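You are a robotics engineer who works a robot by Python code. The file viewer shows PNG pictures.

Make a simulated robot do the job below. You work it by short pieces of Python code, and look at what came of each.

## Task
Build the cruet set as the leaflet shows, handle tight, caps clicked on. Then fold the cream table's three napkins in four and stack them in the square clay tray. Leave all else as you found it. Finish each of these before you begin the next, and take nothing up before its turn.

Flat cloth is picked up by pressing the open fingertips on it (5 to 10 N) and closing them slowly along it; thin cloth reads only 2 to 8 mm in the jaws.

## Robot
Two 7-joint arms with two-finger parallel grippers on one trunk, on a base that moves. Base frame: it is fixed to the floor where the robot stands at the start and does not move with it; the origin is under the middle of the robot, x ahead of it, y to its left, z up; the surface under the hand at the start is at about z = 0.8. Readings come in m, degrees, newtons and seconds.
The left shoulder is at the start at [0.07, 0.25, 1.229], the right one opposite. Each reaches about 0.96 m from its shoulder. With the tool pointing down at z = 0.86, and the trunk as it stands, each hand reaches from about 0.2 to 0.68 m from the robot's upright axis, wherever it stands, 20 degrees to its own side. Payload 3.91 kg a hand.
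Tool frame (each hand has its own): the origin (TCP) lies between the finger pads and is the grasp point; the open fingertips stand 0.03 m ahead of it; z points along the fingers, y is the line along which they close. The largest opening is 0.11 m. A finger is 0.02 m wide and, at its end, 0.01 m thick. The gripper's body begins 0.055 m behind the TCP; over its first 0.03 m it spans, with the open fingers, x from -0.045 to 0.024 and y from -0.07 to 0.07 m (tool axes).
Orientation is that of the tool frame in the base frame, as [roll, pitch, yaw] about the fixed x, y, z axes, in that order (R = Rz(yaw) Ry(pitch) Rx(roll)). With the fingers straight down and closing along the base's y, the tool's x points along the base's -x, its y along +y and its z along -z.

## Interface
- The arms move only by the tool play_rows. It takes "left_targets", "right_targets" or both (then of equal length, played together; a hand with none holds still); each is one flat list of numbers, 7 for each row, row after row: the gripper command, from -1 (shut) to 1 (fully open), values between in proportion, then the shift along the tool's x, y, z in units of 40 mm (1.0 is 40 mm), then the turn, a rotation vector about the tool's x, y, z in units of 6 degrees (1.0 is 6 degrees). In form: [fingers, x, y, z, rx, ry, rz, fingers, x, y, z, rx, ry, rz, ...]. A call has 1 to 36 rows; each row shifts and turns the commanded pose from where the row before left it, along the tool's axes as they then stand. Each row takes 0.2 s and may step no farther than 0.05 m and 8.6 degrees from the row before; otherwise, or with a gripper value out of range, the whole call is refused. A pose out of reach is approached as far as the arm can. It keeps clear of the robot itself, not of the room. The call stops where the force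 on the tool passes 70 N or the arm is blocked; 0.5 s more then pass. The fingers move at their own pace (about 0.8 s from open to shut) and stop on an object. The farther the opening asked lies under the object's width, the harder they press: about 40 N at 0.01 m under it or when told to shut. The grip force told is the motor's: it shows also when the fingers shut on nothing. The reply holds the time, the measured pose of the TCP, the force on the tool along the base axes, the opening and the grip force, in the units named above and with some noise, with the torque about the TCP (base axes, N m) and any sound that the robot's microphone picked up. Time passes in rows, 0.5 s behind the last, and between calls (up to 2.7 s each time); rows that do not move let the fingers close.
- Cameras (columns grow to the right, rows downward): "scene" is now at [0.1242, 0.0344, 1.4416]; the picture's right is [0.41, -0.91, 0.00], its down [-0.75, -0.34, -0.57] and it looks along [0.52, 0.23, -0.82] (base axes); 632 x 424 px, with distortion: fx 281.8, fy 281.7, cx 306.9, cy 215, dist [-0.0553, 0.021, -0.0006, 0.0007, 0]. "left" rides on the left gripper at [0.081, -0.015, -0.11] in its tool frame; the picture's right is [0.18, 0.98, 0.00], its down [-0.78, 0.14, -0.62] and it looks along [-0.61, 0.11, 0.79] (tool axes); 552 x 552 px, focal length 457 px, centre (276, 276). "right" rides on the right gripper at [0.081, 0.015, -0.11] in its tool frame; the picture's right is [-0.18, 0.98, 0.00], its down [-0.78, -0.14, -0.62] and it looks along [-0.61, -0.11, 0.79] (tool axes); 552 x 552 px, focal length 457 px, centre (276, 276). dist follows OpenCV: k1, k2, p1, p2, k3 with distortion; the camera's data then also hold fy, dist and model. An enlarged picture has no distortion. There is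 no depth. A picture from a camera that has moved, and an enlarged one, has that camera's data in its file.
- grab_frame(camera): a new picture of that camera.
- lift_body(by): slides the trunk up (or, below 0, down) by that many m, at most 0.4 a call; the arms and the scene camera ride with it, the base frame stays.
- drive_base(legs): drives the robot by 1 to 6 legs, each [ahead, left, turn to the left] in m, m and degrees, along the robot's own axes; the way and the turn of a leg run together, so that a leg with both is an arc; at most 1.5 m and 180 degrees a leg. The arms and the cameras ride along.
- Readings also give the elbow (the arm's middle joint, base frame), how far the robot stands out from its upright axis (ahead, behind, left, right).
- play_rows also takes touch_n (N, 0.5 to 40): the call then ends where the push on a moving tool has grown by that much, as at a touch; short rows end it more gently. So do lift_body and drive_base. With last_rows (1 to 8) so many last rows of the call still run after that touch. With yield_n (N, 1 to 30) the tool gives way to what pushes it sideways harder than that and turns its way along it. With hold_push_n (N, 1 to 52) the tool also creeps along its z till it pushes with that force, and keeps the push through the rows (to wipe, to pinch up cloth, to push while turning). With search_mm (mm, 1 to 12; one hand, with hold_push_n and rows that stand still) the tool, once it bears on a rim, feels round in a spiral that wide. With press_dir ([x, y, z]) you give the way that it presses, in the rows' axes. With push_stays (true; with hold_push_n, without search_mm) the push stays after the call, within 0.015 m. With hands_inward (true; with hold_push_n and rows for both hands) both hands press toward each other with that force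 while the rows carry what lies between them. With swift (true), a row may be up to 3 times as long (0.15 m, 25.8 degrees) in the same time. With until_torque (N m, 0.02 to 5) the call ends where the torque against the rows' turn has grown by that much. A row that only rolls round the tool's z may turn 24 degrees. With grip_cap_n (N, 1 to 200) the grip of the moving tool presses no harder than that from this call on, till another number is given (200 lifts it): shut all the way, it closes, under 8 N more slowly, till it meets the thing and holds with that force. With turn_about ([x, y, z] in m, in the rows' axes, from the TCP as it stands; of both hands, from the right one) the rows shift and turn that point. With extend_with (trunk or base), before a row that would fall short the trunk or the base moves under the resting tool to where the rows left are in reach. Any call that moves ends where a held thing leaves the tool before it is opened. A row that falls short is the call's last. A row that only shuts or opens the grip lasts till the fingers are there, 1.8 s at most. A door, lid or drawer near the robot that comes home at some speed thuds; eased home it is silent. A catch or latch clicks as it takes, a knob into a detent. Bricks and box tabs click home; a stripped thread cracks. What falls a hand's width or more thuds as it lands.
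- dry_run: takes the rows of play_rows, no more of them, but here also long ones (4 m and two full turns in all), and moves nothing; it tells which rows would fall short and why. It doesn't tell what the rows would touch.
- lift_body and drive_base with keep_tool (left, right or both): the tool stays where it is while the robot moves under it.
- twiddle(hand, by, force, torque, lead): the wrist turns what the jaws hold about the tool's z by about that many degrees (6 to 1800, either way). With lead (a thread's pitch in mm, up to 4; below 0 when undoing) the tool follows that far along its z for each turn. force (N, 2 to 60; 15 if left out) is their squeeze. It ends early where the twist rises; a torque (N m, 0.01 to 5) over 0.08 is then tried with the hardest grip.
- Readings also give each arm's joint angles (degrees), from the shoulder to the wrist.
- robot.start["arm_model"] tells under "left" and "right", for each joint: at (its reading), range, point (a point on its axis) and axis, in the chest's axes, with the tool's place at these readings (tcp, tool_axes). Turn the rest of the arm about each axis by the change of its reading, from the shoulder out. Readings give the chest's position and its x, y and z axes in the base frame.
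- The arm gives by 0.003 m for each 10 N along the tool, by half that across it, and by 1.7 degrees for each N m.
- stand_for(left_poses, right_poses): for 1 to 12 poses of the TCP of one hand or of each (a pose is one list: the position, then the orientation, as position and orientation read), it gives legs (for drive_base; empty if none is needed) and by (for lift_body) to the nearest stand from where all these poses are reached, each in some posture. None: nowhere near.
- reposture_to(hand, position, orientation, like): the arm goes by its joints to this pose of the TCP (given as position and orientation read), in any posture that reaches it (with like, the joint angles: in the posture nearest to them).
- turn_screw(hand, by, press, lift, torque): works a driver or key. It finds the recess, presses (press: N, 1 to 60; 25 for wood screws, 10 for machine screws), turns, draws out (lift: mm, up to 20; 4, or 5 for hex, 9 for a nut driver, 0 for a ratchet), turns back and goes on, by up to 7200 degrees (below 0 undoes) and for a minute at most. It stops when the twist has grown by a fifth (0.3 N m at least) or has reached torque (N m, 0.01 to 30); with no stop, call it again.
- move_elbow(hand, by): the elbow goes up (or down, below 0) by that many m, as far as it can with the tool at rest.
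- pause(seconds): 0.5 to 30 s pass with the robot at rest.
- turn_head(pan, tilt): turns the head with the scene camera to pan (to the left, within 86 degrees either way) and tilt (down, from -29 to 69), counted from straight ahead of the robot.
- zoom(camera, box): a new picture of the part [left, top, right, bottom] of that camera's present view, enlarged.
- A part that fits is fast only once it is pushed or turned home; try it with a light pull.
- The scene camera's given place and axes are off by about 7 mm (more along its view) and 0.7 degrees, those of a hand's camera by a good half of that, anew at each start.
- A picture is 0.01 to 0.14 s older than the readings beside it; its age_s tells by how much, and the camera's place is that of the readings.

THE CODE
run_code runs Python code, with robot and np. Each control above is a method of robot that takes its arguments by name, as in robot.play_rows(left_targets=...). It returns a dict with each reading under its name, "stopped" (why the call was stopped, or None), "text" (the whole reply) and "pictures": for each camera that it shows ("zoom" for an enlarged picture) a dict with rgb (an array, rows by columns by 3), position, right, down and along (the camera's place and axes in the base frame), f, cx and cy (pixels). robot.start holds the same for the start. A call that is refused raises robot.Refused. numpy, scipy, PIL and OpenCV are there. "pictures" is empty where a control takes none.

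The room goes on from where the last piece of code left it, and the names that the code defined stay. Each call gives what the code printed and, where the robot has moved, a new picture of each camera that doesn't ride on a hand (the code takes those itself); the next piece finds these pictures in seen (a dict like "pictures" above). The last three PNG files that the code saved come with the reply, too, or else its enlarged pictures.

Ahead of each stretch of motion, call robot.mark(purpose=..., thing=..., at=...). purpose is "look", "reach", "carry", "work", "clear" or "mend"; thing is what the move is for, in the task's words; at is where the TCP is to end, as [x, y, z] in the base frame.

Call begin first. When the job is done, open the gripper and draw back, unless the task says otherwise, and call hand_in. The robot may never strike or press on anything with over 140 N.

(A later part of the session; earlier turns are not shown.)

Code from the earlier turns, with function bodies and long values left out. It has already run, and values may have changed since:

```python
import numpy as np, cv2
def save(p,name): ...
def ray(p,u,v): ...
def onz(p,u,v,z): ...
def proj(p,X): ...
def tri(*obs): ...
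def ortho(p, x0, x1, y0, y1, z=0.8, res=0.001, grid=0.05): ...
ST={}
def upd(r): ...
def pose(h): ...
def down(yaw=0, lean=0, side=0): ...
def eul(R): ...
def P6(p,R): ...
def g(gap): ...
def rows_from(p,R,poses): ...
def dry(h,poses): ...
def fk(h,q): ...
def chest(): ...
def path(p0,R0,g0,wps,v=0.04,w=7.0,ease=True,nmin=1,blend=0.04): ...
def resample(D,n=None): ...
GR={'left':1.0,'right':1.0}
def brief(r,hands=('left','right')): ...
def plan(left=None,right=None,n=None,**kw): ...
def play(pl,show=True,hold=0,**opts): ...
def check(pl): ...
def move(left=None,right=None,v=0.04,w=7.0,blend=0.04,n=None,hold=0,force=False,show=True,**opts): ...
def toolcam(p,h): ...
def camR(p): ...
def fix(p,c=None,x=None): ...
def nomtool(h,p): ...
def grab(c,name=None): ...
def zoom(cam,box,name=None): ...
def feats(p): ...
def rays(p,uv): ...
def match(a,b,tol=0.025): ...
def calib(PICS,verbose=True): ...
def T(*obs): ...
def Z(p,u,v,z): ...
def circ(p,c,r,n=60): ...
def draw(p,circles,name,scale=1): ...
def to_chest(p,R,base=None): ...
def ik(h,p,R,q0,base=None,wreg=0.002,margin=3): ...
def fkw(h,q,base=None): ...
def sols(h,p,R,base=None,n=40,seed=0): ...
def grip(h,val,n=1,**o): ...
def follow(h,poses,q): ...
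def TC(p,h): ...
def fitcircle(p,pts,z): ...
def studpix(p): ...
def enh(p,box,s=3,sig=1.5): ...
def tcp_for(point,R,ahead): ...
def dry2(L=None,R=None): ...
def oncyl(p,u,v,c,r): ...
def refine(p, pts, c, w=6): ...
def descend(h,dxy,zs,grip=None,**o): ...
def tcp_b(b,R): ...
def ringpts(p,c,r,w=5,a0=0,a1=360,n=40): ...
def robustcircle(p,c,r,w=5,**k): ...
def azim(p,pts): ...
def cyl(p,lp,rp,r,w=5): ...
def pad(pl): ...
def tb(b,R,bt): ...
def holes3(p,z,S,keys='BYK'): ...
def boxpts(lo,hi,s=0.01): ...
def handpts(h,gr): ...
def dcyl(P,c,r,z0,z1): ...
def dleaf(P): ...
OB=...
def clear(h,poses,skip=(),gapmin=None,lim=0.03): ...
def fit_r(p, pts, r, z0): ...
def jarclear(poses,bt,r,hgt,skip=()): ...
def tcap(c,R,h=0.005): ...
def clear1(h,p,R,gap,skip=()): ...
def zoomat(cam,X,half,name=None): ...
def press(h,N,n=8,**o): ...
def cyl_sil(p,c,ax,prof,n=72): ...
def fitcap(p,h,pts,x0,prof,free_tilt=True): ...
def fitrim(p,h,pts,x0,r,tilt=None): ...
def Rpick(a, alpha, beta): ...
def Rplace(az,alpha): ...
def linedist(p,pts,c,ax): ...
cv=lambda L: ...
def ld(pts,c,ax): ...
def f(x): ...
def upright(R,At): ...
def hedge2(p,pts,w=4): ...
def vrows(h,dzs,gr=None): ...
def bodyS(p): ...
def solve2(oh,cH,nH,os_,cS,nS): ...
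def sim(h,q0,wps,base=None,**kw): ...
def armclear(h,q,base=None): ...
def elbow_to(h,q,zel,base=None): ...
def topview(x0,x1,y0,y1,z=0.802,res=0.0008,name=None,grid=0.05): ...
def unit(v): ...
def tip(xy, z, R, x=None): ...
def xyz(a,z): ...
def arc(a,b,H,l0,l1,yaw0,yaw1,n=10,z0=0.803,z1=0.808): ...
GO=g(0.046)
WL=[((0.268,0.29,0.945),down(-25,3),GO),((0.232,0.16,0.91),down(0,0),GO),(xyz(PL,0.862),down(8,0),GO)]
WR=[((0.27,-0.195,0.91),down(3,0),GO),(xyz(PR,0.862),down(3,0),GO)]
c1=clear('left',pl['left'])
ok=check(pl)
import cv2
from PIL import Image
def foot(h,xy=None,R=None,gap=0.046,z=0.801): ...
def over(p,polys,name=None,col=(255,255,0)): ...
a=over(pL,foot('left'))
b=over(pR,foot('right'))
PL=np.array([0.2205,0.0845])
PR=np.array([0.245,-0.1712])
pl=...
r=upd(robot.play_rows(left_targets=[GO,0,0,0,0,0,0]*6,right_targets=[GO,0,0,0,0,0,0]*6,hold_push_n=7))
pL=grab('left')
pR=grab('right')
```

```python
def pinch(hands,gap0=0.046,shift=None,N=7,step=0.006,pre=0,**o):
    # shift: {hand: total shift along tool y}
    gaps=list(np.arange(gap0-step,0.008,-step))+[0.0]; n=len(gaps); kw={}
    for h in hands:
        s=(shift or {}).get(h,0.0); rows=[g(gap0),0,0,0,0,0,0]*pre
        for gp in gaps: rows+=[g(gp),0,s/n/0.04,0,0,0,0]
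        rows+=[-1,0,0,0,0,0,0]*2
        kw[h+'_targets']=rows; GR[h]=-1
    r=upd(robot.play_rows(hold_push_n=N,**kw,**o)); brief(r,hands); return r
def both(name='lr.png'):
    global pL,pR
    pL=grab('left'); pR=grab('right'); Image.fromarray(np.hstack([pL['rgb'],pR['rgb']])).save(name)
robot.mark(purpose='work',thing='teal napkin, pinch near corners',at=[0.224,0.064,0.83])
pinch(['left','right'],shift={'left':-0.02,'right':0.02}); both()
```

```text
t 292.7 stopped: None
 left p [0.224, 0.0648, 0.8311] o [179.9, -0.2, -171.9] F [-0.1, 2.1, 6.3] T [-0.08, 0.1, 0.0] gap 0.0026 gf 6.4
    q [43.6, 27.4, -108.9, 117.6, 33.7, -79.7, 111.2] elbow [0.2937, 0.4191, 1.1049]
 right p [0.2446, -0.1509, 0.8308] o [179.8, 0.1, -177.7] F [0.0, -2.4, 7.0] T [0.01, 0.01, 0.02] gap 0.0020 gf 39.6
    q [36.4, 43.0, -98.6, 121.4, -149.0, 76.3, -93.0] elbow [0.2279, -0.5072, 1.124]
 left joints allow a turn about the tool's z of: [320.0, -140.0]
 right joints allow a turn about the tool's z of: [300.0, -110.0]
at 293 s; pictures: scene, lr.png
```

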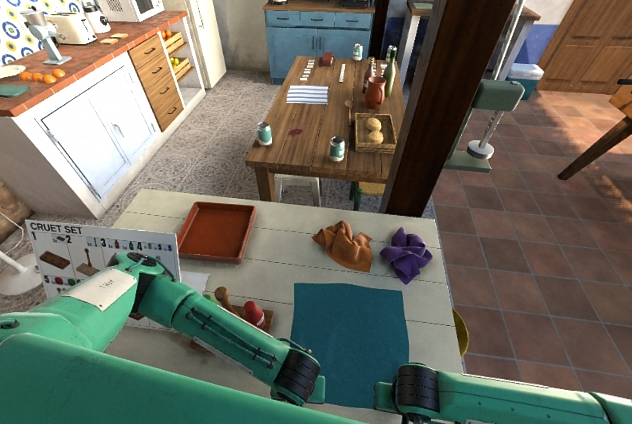

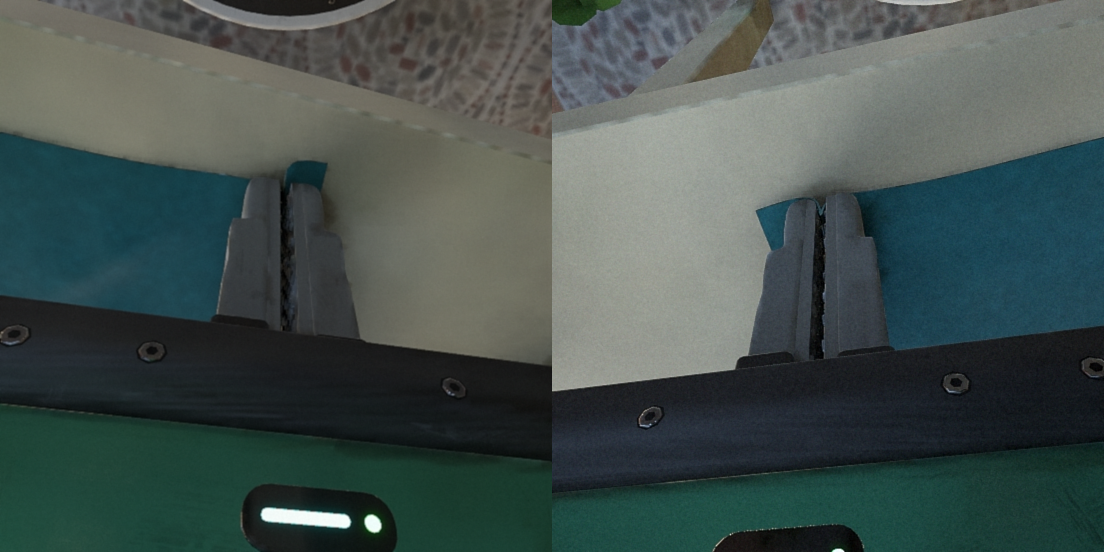

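```python
pz,im=topview(0.15,0.65,-0.3,0.25,res=0.0006,name='top.png')
def mask_col(im,name):
    hsv=cv2.cvtColor(np.ascontiguousarray(im),cv2.COLOR_RGB2HSV).astype(int); H,S,V=hsv[...,0],hsv[...,1],hsv[...,2]
    if name=='teal': return (H>88)&(H<108)&(S>110)
    if name=='orange': return (H>5)&(H<20)&(S>110)
    if name=='purple': return (H>118)&(H<150)&(S>70)
```

```text
at 293 s; pictures: top.png
```

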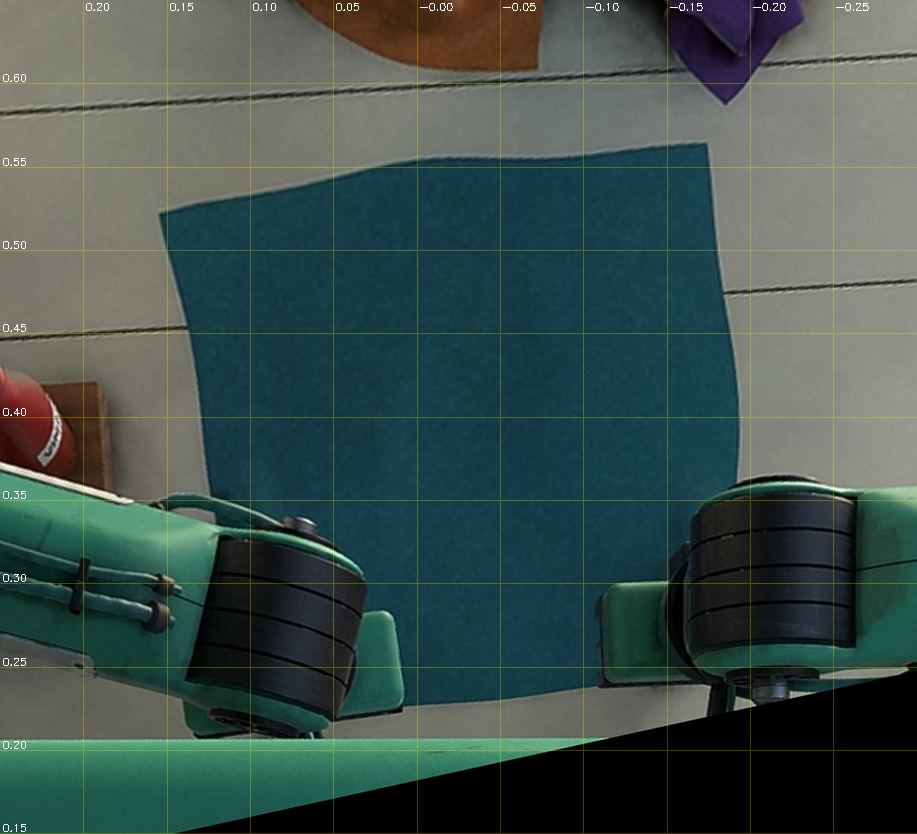

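```python
def tipxy(h):
    p,R=pose(h); return p+R.apply([0,0,0.03])
def at(xy,z,R): return xyz(xy,z)-R.apply([0,0,0.03])
aL=tipxy('left')[:2]; aR=tipxy('right')[:2]
bL=np.array([0.520,0.0985]); bR=np.array([0.546,-0.1175])
def foldw(a,b,yaw0,yaw1,prof):
    w=[]
    for f,h,l in prof:
        R=down(yaw0+(yaw1-yaw0)*f,l); w.append((at(a+(b-a)*f,0.801+h,R),R,-1))
    return w
prof=[(0.03,0.025,-2),(0.28,0.10,-14),(0.5,0.135,-24),(0.76,0.085,-32)]
pl=plan(left=foldw(aL,bL,8,8,prof),right=foldw(aR,bR,2,5,prof),v=0.025,blend=0.025)
c1=clear('left',pl['left'],skip=('table',)); ok=check(pl)
if ok and c1>0.012:
    robot.mark(purpose='work',thing='teal napkin, first fold',at=[0.535,0.0985,0.835])
    play(pl); both(); topview(0.25,0.7,-0.3,0.25,res=0.0006,name='top.png')
```

```text
left clearances: {}
15 rows: every row is in reach
t 296.2 stopped: None
 left p [0.464, 0.0931, 0.9108] o [-179.7, -31.9, -172.2] F [0.5, 0.5, 1.2] T [-0.07, -0.02, 0.0] gap 0.0026 gf 5.3
    q [59.0, 25.4, -88.8, 81.9, 92.6, -87.8, 63.1] elbow [0.3651, 0.4051, 1.1821]
 right p [0.4895, -0.1244, 0.9081] o [179.7, -32.0, -175.5] F [-0.1, -0.3, -0.4] T [0.0, 0.03, 0.0] gap 0.0020 gf 39.9
    q [57.5, 24.5, -84.5, 76.7, -93.2, 96.5, -131.9] elbow [0.3629, -0.3962, 1.1729]
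 left joints allow a turn about the tool's z of: [230.0, -110.0]
 right joints allow a turn about the tool's z of: [300.0, -40.0]
at 296 s; pictures: scene, lr.png, top.png
```

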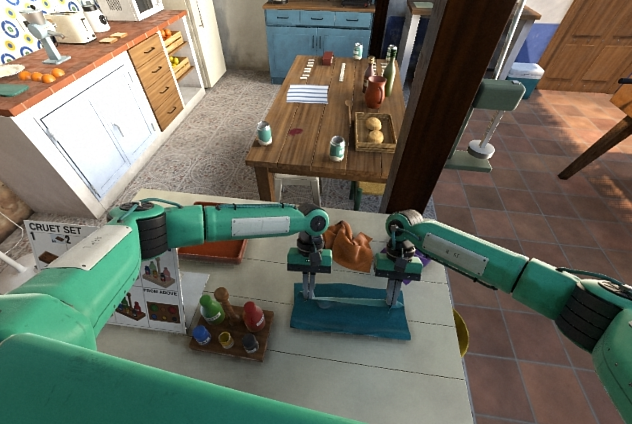

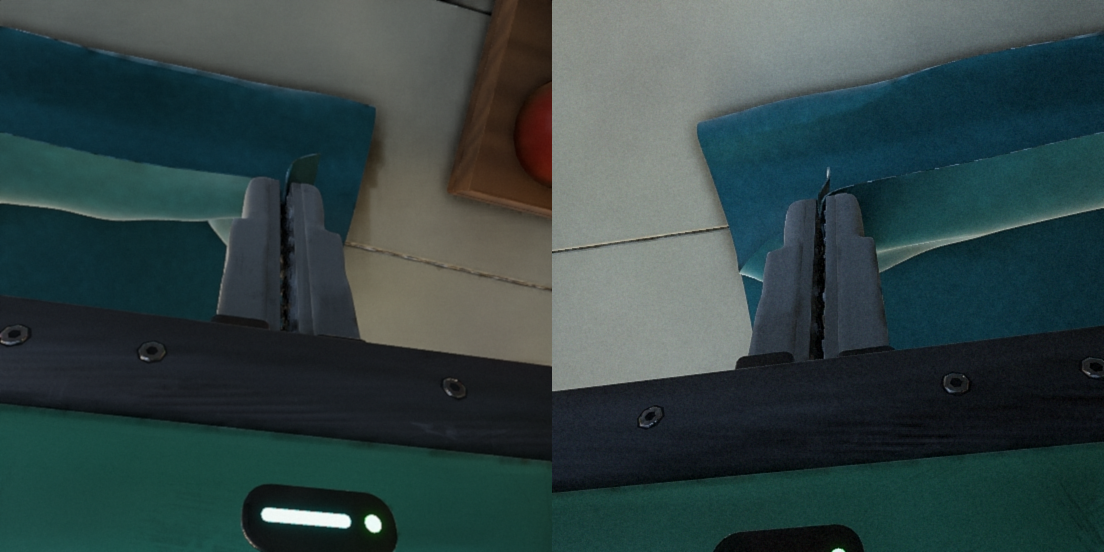

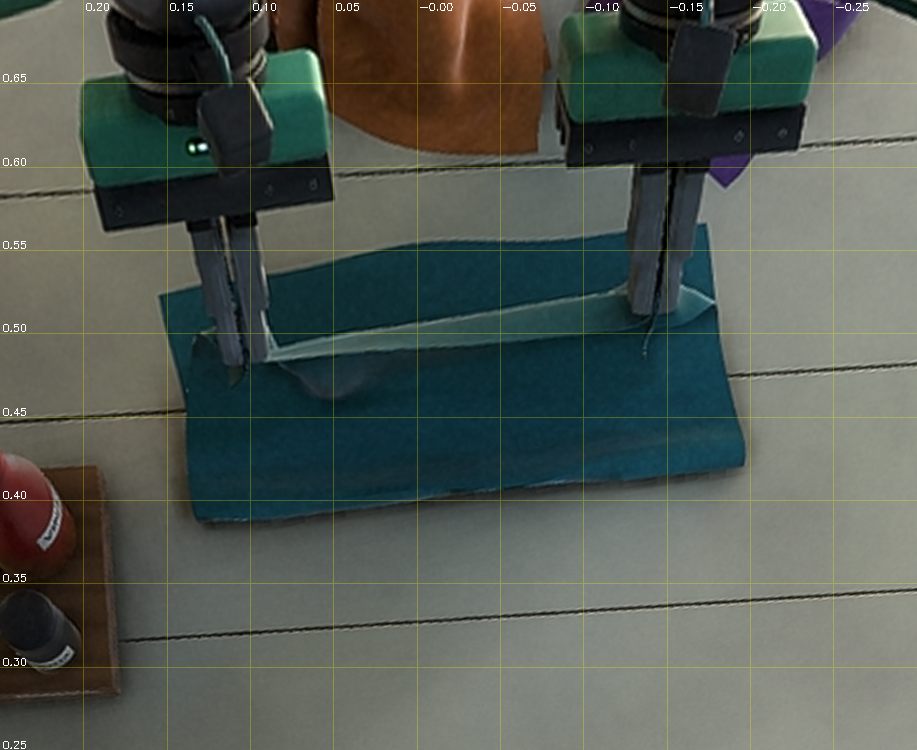

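```python
pz=zoomat('scene',[0.46,0,0.82],55,'z.png')
S0=np.array(fix(pz)['position'])
def sray(x,y,z0=0.802):
    return proj(fix(pz),np.array([x,y,z0]))
for (x,y),(p,u,v) in [((0.388,0.131),(pL,375,108)),((0.421,-0.196),(pR,146,124))]:
    uv=sray(x,y); print(T((pz,uv[0],uv[1]),(p,u,v)))
print(tipxy('left'),tipxy('right'))
```

```text
(array([0.3841, 0.1286, 0.813 ]), [0.0009, 0.0009])
(array([ 0.419 , -0.1952,  0.8077]), [0.0008, 0.0008])
[0.4483 0.0908 0.8853] [ 0.4736 -0.1255  0.8827]
at 296 s; pictures: z.png
```

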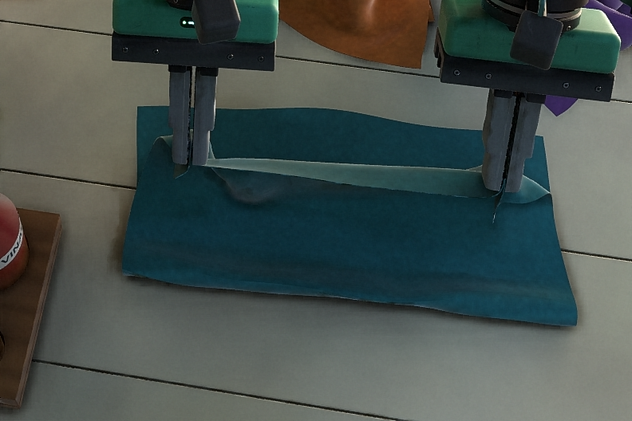

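```python
def wl(xh,lean,dx=0.03):
    L=[];R_=[]
    for (x,h),l in zip(xh,lean):
        RL=down(8,l); RR=down(5,l)
        L.append((at((x,0.0985+(x-0.52)*0.11),0.801+h,RL),RL,-1))
        R_.append((at((x+dx,-0.1175+(x+dx-0.546)*0.11),0.801+h,RR),RR,-1))
    return L,R_
L_,R_=wl([(0.385,0.142),(0.33,0.125),(0.40,0.065),(0.445,0.028)],[-32,-32,-34,-36])
pl=plan(left=L_,right=R_,v=0.022,blend=0.018)
c1=clear('left',pl['left'],skip=('table',)); ok=check(pl)
if ok and c1>0.012:
    robot.mark(purpose='mend',thing='teal napkin, first fold',at=[float(a) for a in L_[-1][0]])
    play(pl,grip_cap_n=200); both(); topview(0.25,0.7,-0.3,0.25,res=0.0006,name='top.png')
```

```text
left clearances: {}
16 rows: every row is in reach
t 300.0 stopped: None
 left p [0.4629, 0.0926, 0.8531] o [-180.0, -35.9, -172.1] F [0.7, 0.4, 0.8] T [-0.06, 0.03, 0.0] gap 0.0026 gf 6.3
    q [55.2, 21.1, -90.1, 70.9, 93.5, -86.8, 56.0] elbow [0.36, 0.377, 1.155]
 right p [0.4927, -0.1244, 0.8529] o [-179.8, -35.9, -175.4] F [-0.2, -0.3, -0.2] T [-0.01, 0.02, -0.01] gap 0.0020 gf 40.7
    q [54.8, 19.4, -86.4, 64.4, -93.3, 95.6, -138.8] elbow [0.3629, -0.362, 1.152]
 left joints allow a turn about the tool's z of: [220.0, -110.0]
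 right joints allow a turn about the tool's z of: [310.0, -30.0]
at 300 s; pictures: scene, lr.png, top.png
```

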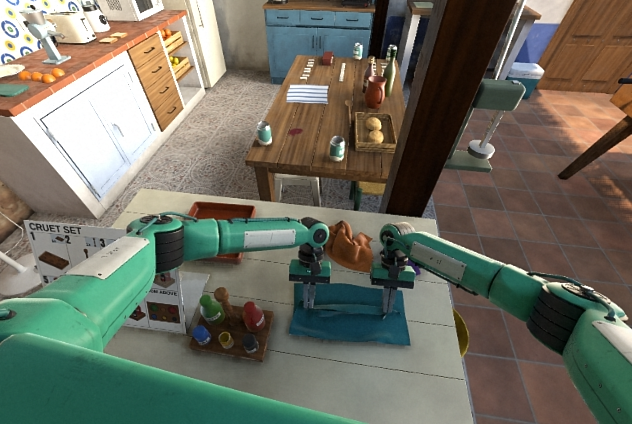

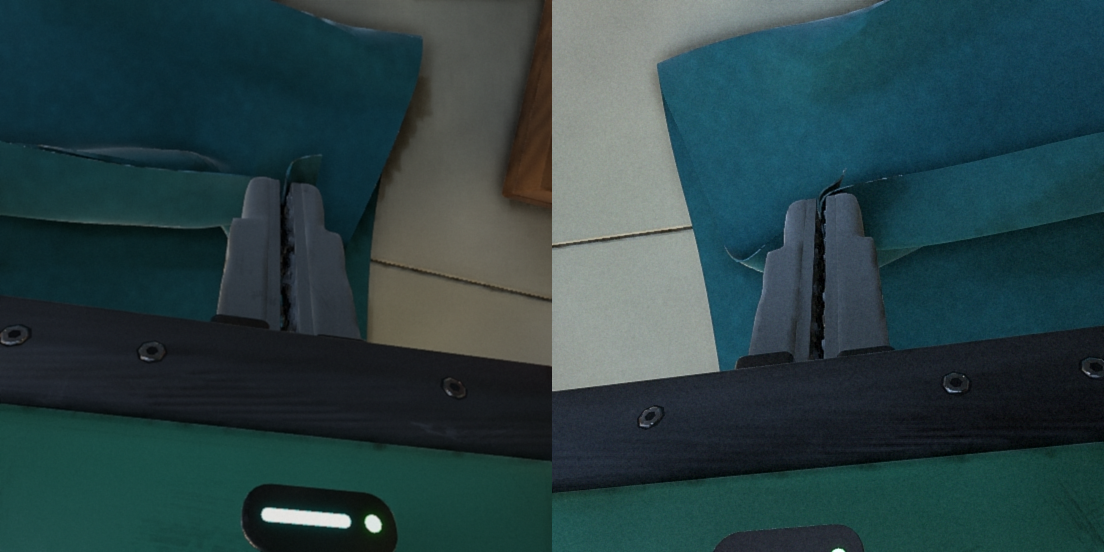

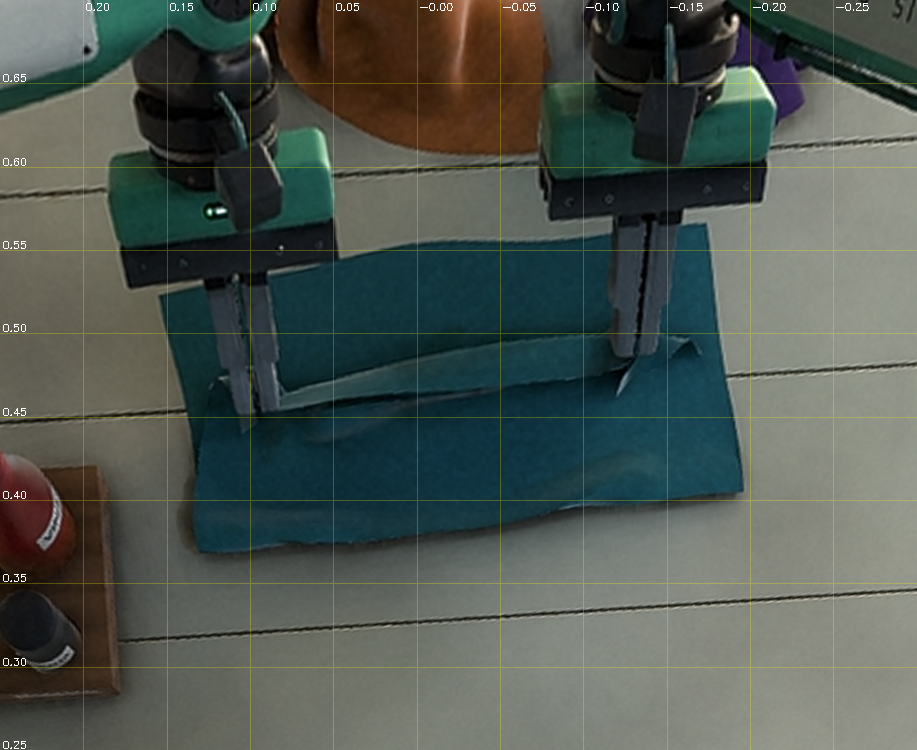

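```python
L_,R_=wl([(0.468,0.016),(0.488,0.012)],[-39,-42])
pl=plan(left=L_,right=R_,v=0.015,blend=0.008)
if check(pl):
    robot.mark(purpose='work',thing='teal napkin, first fold',at=[float(a) for a in L_[-1][0]])
    play(pl); both(); topview(0.25,0.7,-0.3,0.25,res=0.0006,name='top.png')
```

```text
5 rows: every row is in reach
t 301.5 stopped: None
 left p [0.5081, 0.0981, 0.8365] o [-179.8, -41.8, -172.1] F [0.4, 0.6, 1.9] T [-0.09, 0.04, 0.02] gap 0.0026 gf 6.0
    q [55.4, 13.3, -88.3, 50.5, 97.2, -93.3, 43.8] elbow [0.372, 0.324, 1.1488]
 right p [0.5378, -0.1184, 0.8351] o [-179.8, -41.9, -175.2] F [0.0, -0.1, 0.0] T [-0.04, 0.03, 0.01] gap 0.0020 gf 40.0
    q [56.4, 7.5, -87.0, 38.5, -91.2, 100.4, -152.7] elbow [0.3809, -0.2802, 1.152]
 left joints allow a turn about the tool's z of: [210.0, -130.0]
 right joints allow a turn about the tool's z of: [320.0, -10.0]
at 302 s; pictures: scene, lr.png, top.png
```

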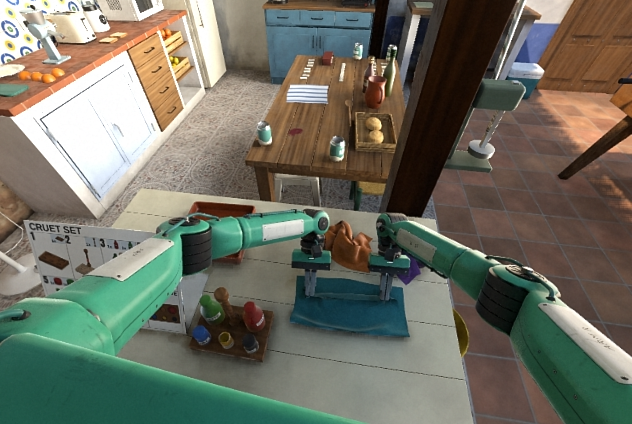

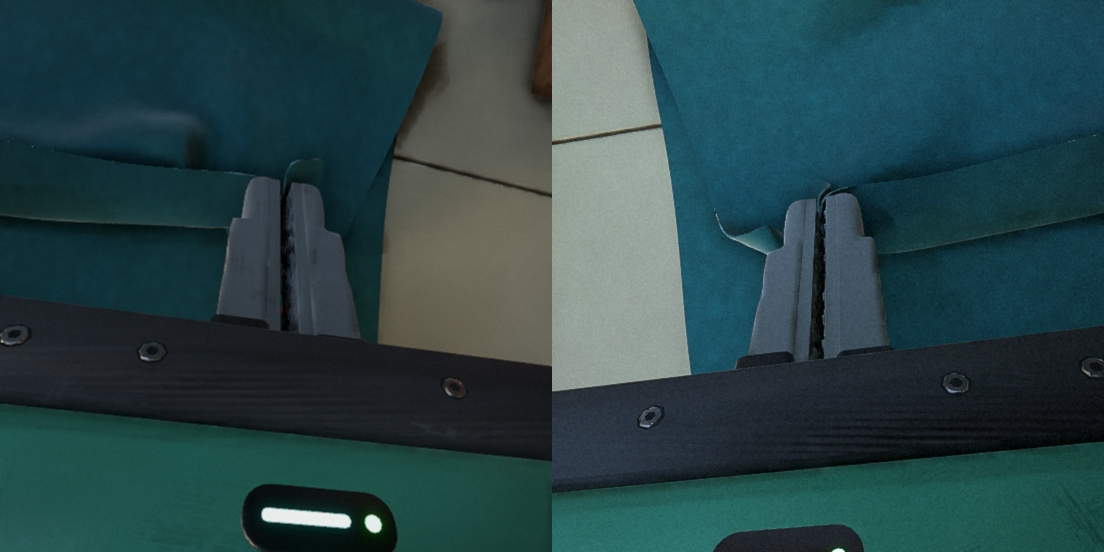

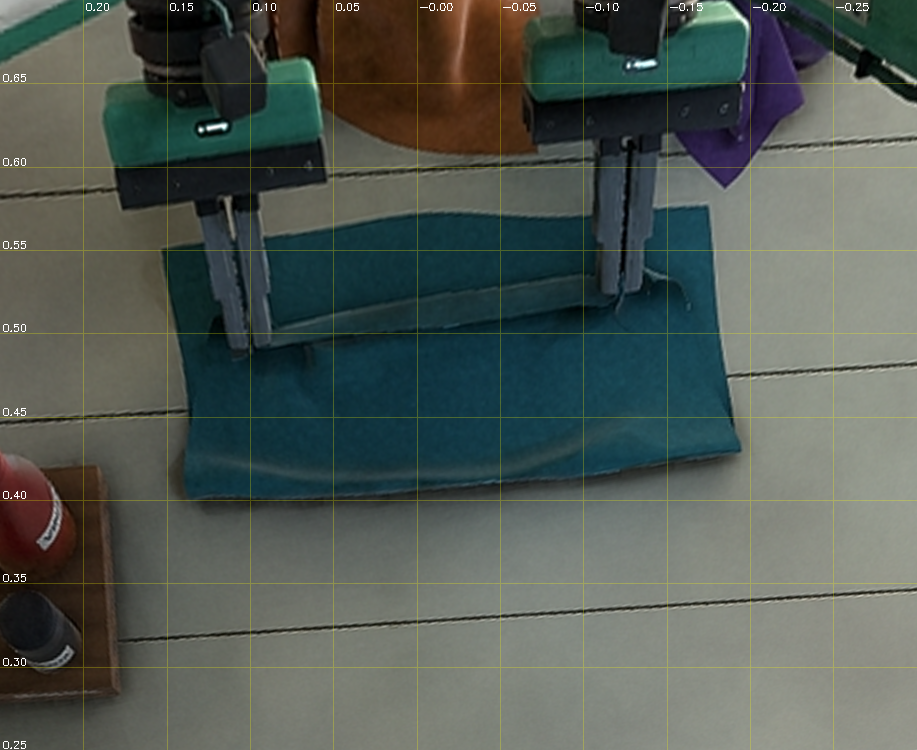

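```python
pz=zoomat('scene',[0.49,0,0.81],48,'z.png')
z1=zoom('left',[180,0,480,300],'z1.png'); z2=zoom('right',[60,0,360,300],'z2.png')
```

```text
at 302 s; pictures: z.png, z1.png, z2.png
```

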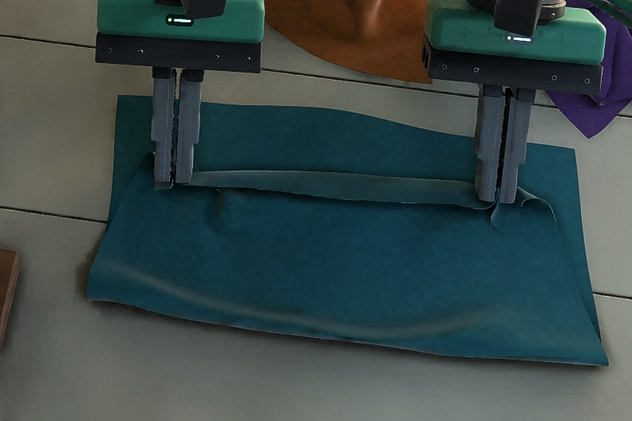

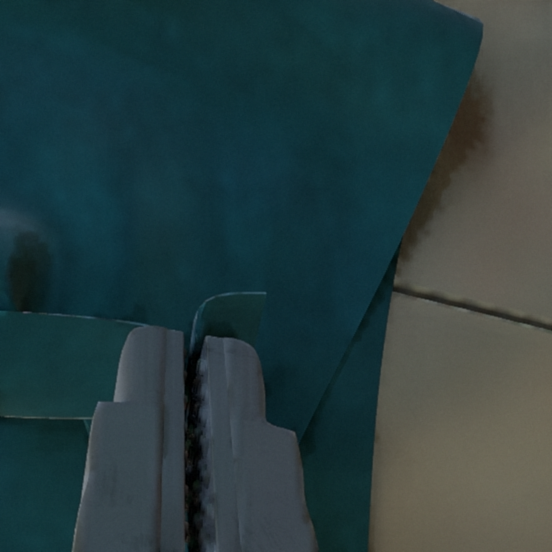

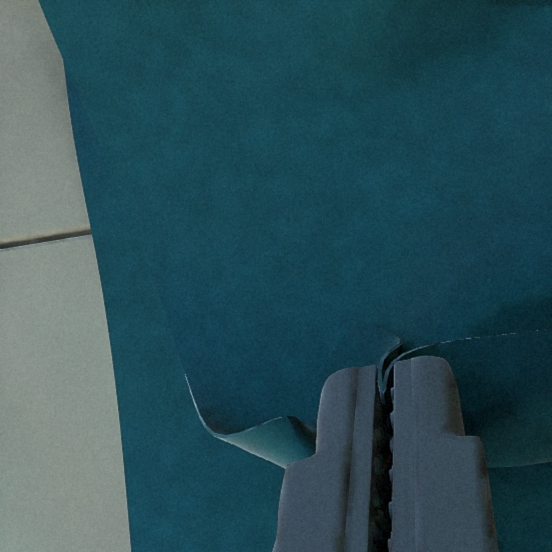

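```python
u3=np.array([-0.11,0.994,0])
pl={}
for h,s in(('left',1),('right',-1)):
    p,R=pose(h); t=tipxy(h); yaw=8 if h=='left' else 5
    ps=[(p+s*u3*0.005,R,g(0.015)),(p+s*u3*0.012,R,g(0.03)),(p+s*u3*0.018+[0,0,0.002],R,GO)]
    ps+=resample(path(ps[-1][0],R,GO,[(at((t+s*u3*0.02)[:2],0.845,down(yaw,-36)),down(yaw,-36),GO),(at((t+s*u3*0.03)[:2]-[0.01,0],0.90,down(yaw,-18)),down(yaw,-18),GO)],v=0.025,blend=0.015),6)
    pl[h]=ps
if check(pl):
    robot.mark(purpose='clear',thing='teal napkin, first fold',at=[float(a) for a in pl['left'][-1][0]])
    play(pl); both(); topview(0.25,0.7,-0.3,0.25,res=0.0006,name='top.png')
```

```text
9 rows: every row is in reach
t 303.9 stopped: None
 left p [0.4841, 0.126, 0.9275] o [179.9, -18.0, -171.9] F [0.7, 0.5, 0.3] T [-0.07, 0.09, 0.0] gap 0.0458 gf 0.0
    q [62.9, 31.4, -91.4, 91.3, 82.9, -81.8, 67.9] elbow [0.3598, 0.4431, 1.212]
 right p [0.5215, -0.1495, 0.9287] o [180.0, -18.1, -174.8] F [0.2, -0.5, -0.6] T [0.03, 0.06, 0.0] gap 0.0461 gf 0.0
    q [60.7, 30.2, -85.3, 84.5, -100.7, 89.2, -130.8] elbow [0.3601, -0.4319, 1.1999]
 left joints allow a turn about the tool's z of: [240.0, -100.0]
 right joints allow a turn about the tool's z of: [310.0, -40.0]
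at 304 s; pictures: scene, lr.png, top.png
```

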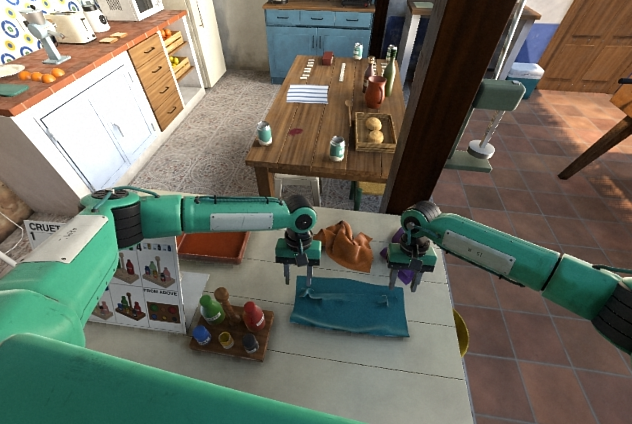

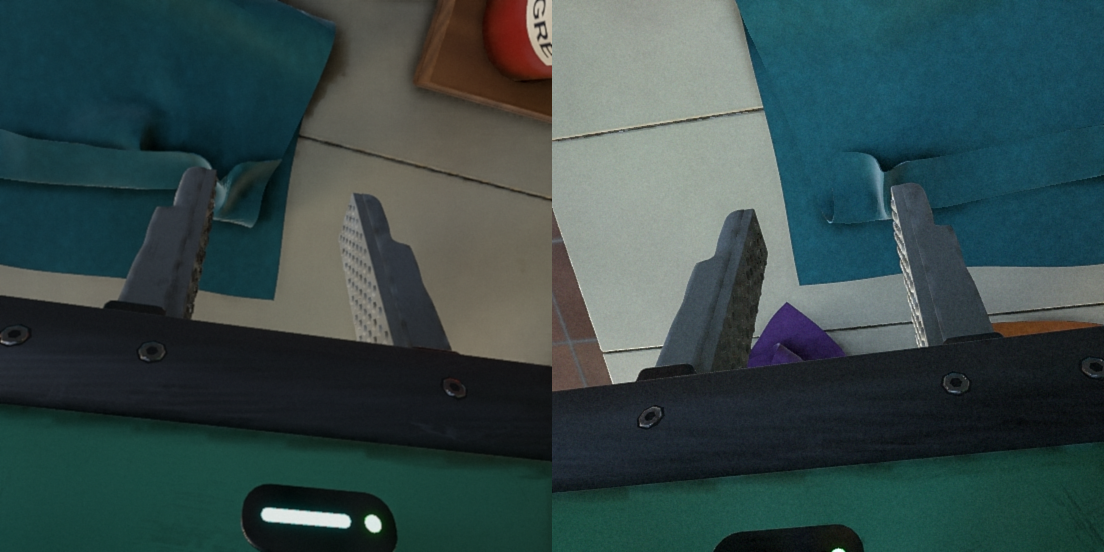

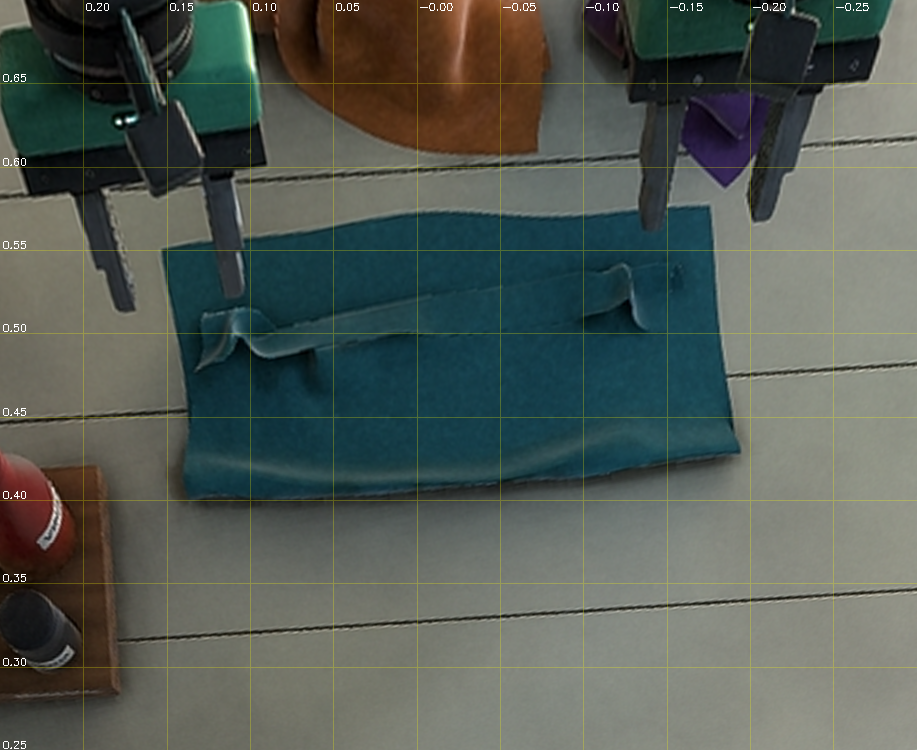

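```python
pz=zoomat('scene',[0.49,0,0.81],44,'z.png')
z1=zoom('left',[130,90,310,270],'z1.png'); z2=zoom('right',[250,100,430,280],'z2.png')
```

```text
at 304 s; pictures: z.png, z1.png, z2.png
```

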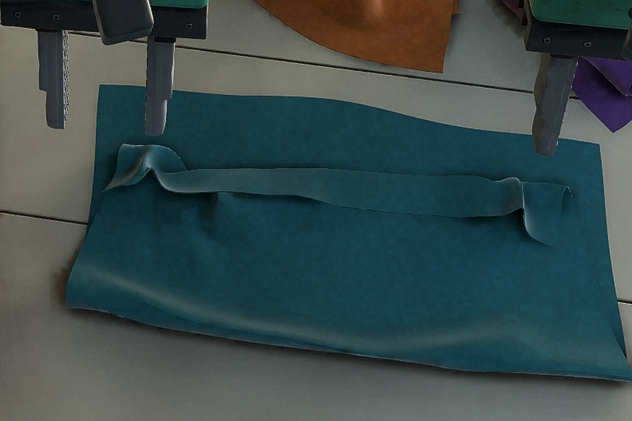

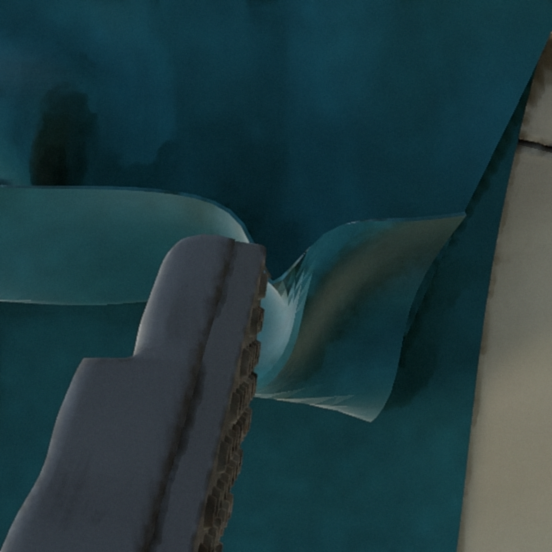

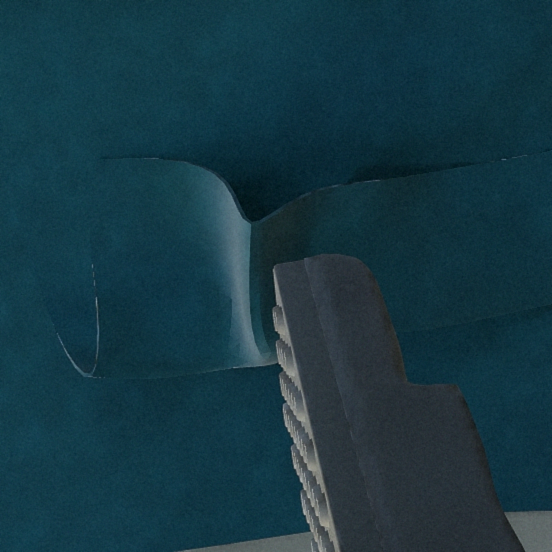

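```python
for nm,a,(p,b) in [('Lridge',(151,167),(z1,(275,286))),('Lcorner',(106,190),(z1,(466,214))),('Lhinge',(121,145),(z1,(372,421))),('Rridge',(523,208),(z2,(252,222))),('Rcorner',(550,244),(z2,(105,157))),('Rhinge',(569,187),(z2,(90,377))),('Rridgefar',(518,178),(z2,(258,365)))]:
    print(nm,T((pz,*a),(p,*b)))
print('FL',T((pz,99,85),(pL,275,299)),'FR',T((pz,599,144),(pR,247,285)))
print('fold L',T((pz,67,305),(pL,336,27)))
```

```text
Lridge (array([0.484 , 0.1014, 0.8341]), [0.0012, 0.0012])
Lcorner (array([0.4655, 0.1266, 0.8283]), [0.0004, 0.0004])
Lhinge (array([0.5059, 0.125 , 0.8113]), [0.0023, 0.0023])
Rridge (array([ 0.5083, -0.1253,  0.8264]), [0.0009, 0.0009])
Rcorner (array([ 0.4987, -0.1478,  0.8049]), [0.0025, 0.0025])
Rhinge (array([ 0.5344, -0.1546,  0.8155]), [0.0003, 0.0003])
Rridgefar (array([ 0.5355, -0.1244,  0.8115]), [0.0009, 0.0009])
FL (array([0.5425, 0.1492, 0.8147]), [0.0017, 0.0017]) FR (array([ 0.5731, -0.1762,  0.8067]), [0.0012, 0.0012])
fold L (array([0.3993, 0.1349, 0.8071]), [0.0007, 0.0007])
at 304 s; pictures: none, as the robot has not moved
```

```python
def simpl(h,poses,base=None,q0=None):
    q=np.array(ST[h+'_joint angles'] if q0 is None else q0,float); out=[]
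    for p,R,_ in poses:
        q,e=ik(h,p,R,q,base,wreg=0.002,margin=0.1); out.append((q,e))
    return out
def armd(h,q,base=None):
    P,t,R=fkw(h,q,base); seg=np.vstack([np.linspace(P[1],P[3],12),np.linspace(P[3],P[5],24)])
    return dleaf(seg).min(), min(dcyl(seg,*v).min() for v in OB.values())
def armcheck(pl,base=None):
    for h in pl:
        o=simpl(h,pl[h],base); d=np.array([armd(h,q,base) for q,e in o])
        print(h,'leaflet %.3f (row %d) cruet %.3f (row %d) err %.2f'%(d[:,0].min(),d[:,0].argmin(),d[:,1].min(),d[:,1].argmin(),max(e for q,e in o)),'end q',np.round(o[-1][0]),'elbow',np.round(fkw(h,o[-1][0],base)[0][3],2))
def W(x,y,z,R,gr=None): return (at((x,y),z,R),R,gr)
GS=g(0.004)
RL=down(8,25); RR=down(3,25)
pl=plan(left=[W(0.452,0.099,0.85,RL,GS),W(0.452,0.099,0.821,RL,GS)],right=[W(0.483,-0.128,0.85,RR,GS),W(0.483,-0.128,0.819,RR,GS)],v=0.03,blend=0.015)
clear('left',pl['left'],skip=('table',),lim=0.05); armcheck(pl); check(pl)
```

```text
left clearances: {('body', 'rbody'): (0.039, 8), ('body', 'rcone'): (0.045, 8), ('body', 'rneck'): (0.048, 6)}
left leaflet 0.155 (row 0) cruet 0.083 (row 8) err 0.00 end q [  52.   30. -103.  106.   22.  -75.  103.] elbow [0.33 0.43 1.15]
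right leaflet 0.559 (row 8) cruet 0.353 (row 8) err 0.00 end q [  46.   36.  -93.  104. -159.   68.  -98.] elbow [ 0.29 -0.47  1.14]
9 rows: every row is in reach
at 304 s; pictures: scene
```

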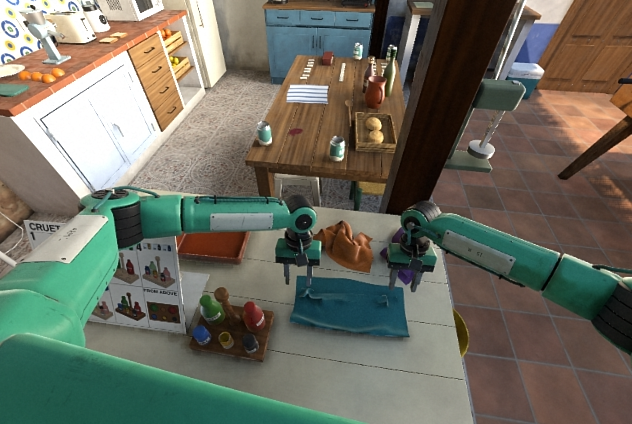

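```python
pl=plan(left=[W(0.452,0.099,0.85,RL,GS),W(0.452,0.099,0.821,RL,GS),W(0.478,0.101,0.822,RL,GS),W(0.497,0.103,0.826,RL,GS)],
        right=[W(0.483,-0.128,0.85,RR,GS),W(0.483,-0.128,0.819,RR,GS),W(0.505,-0.126,0.819,RR,GS),W(0.526,-0.125,0.823,RR,GS)],v=0.02,blend=0.008)
if check(pl):
    robot.mark(purpose='mend',thing='teal napkin, turned-back lip',at=[float(a) for a in pl['left'][-1][0]])
    play(pl); both(); pz=zoomat('scene',[0.49,0,0.81],50,'z.png')
```

```text
11 rows: every row is in reach
t 306.5 stopped: None
 left p [0.4848, 0.1011, 0.8537] o [179.8, 24.7, -172.2] F [0.5, 0.6, 0.3] T [-0.08, 0.07, -0.01] gap 0.0035 gf 0.1
    q [56.5, 28.8, -103.6, 101.2, 26.7, -71.8, 99.7] elbow [0.3452, 0.4279, 1.1699]
 right p [0.5127, -0.1258, 0.8505] o [179.7, 24.6, -177.1] F [-0.2, -0.7, -0.5] T [0.12, -0.05, 0.03] gap 0.0046 gf 0.0
    q [50.0, 34.3, -93.0, 99.4, -153.9, 64.8, -101.0] elbow [0.31, -0.457, 1.152]
 left joints allow a turn about the tool's z of: [300.0, -150.0]
 right joints allow a turn about the tool's z of: [290.0, -110.0]
at 307 s; pictures: scene, lr.png, z.png
```

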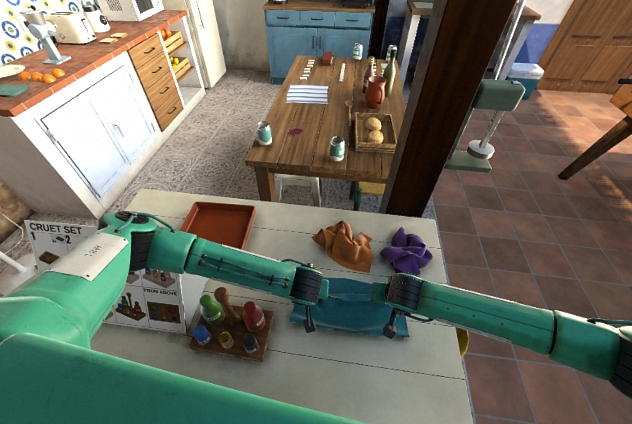

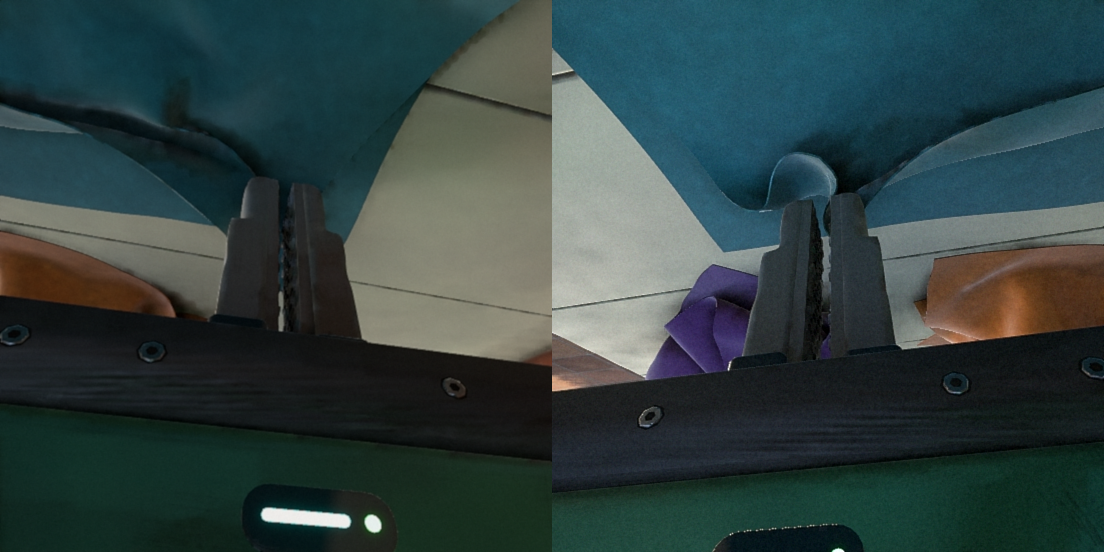

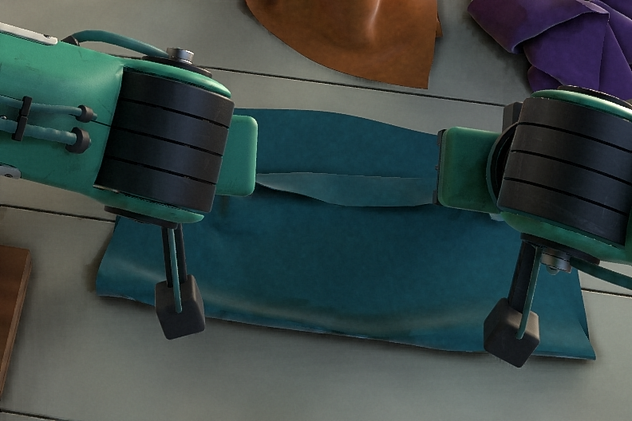

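```python
RL2=down(8,15); RR2=down(3,15)
pl=plan(left=[W(0.518,0.107,0.821,RL,GS),W(0.54,0.118,0.816,RL2,GS)],
        right=[W(0.543,-0.136,0.820,RR,GS),W(0.566,-0.150,0.816,RR2,GS)],v=0.014,blend=0.006)
if check(pl):
    robot.mark(purpose='mend',thing='teal napkin, turned-back lip',at=[float(a) for a in pl['left'][-1][0]])
    play(pl); both(); pz=zoomat('scene',[0.49,0,0.81],50,'z.png')
```

```text
5 rows: every row is in reach
t 308.3 stopped: None
 left p [0.5319, 0.1167, 0.8453] o [-179.5, 15.2, -171.7] F [0.3, 0.5, 0.5] T [-0.07, 0.06, -0.01] gap 0.0035 gf 0.0
    q [59.7, 28.4, -101.4, 91.4, 43.6, -64.4, 87.1] elbow [0.3571, 0.425, 1.1859]
 right p [0.5578, -0.1506, 0.8451] o [179.8, 15.2, -177.0] F [-0.1, -0.4, -0.6] T [0.07, -0.04, 0.02] gap 0.0049 gf 0.0
    q [54.6, 33.0, -92.0, 89.1, -135.7, 62.1, -114.5] elbow [0.33, -0.4489, 1.171]
 left joints allow a turn about the tool's z of: [280.0, -150.0]
 right joints allow a turn about the tool's z of: [320.0, -90.0]
at 308 s; pictures: scene, lr.png, z.png
```

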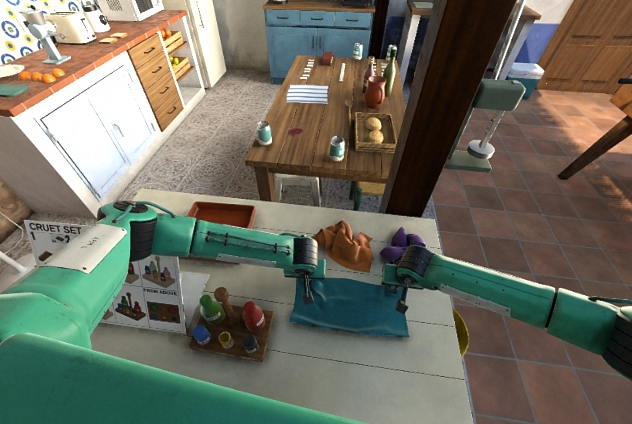

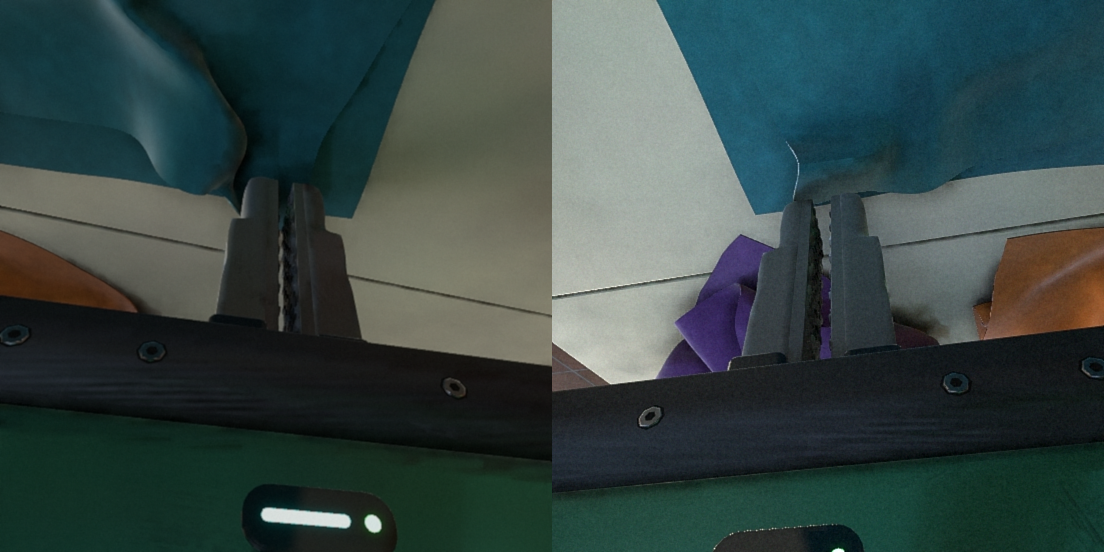

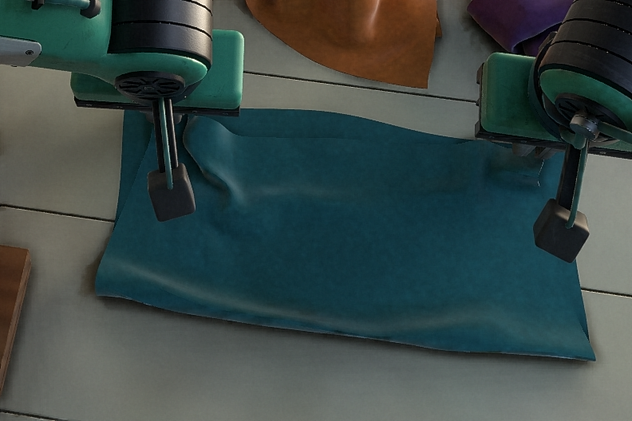

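```python
pl=plan(left=[W(0.548,0.128,0.835,down(8,12),GS),W(0.57,0.19,0.93,down(8,5),g(0.02))],
        right=[W(0.574,-0.160,0.835,down(3,12),GS),W(0.56,-0.19,0.93,down(-15,5),g(0.02))],v=0.035,blend=0.015)
if check(pl):
    robot.mark(purpose='clear',thing='teal napkin',at=[float(a) for a in pl['left'][-1][0]])
    play(pl); both(); topview(0.3,0.7,-0.3,0.25,res=0.0006,name='top.png')
```

```text
5 rows: every row is in reach
t 309.9 stopped: None
 left p [0.5676, 0.1893, 0.9599] o [179.8, 5.0, -172.1] F [0.7, 0.6, 0.6] T [-0.08, 0.1, 0.0] gap 0.0206 gf 0.1
    q [70.0, 38.3, -95.4, 95.2, 67.1, -72.5, 69.5] elbow [0.3532, 0.4839, 1.259]
 right p [0.5575, -0.1885, 0.96] o [-179.6, 4.9, 164.9] F [0.0, -0.7, -0.5] T [0.09, -0.01, 0.01] gap 0.0203 gf 0.0
    q [62.2, 39.1, -85.1, 97.1, -118.2, 79.2, -104.8] elbow [0.3349, -0.485, 1.2228]
 left joints allow a turn about the tool's z of: [240.0, -110.0]
 right joints allow a turn about the tool's z of: [310.0, -70.0]
at 310 s; pictures: scene, lr.png, top.png
```

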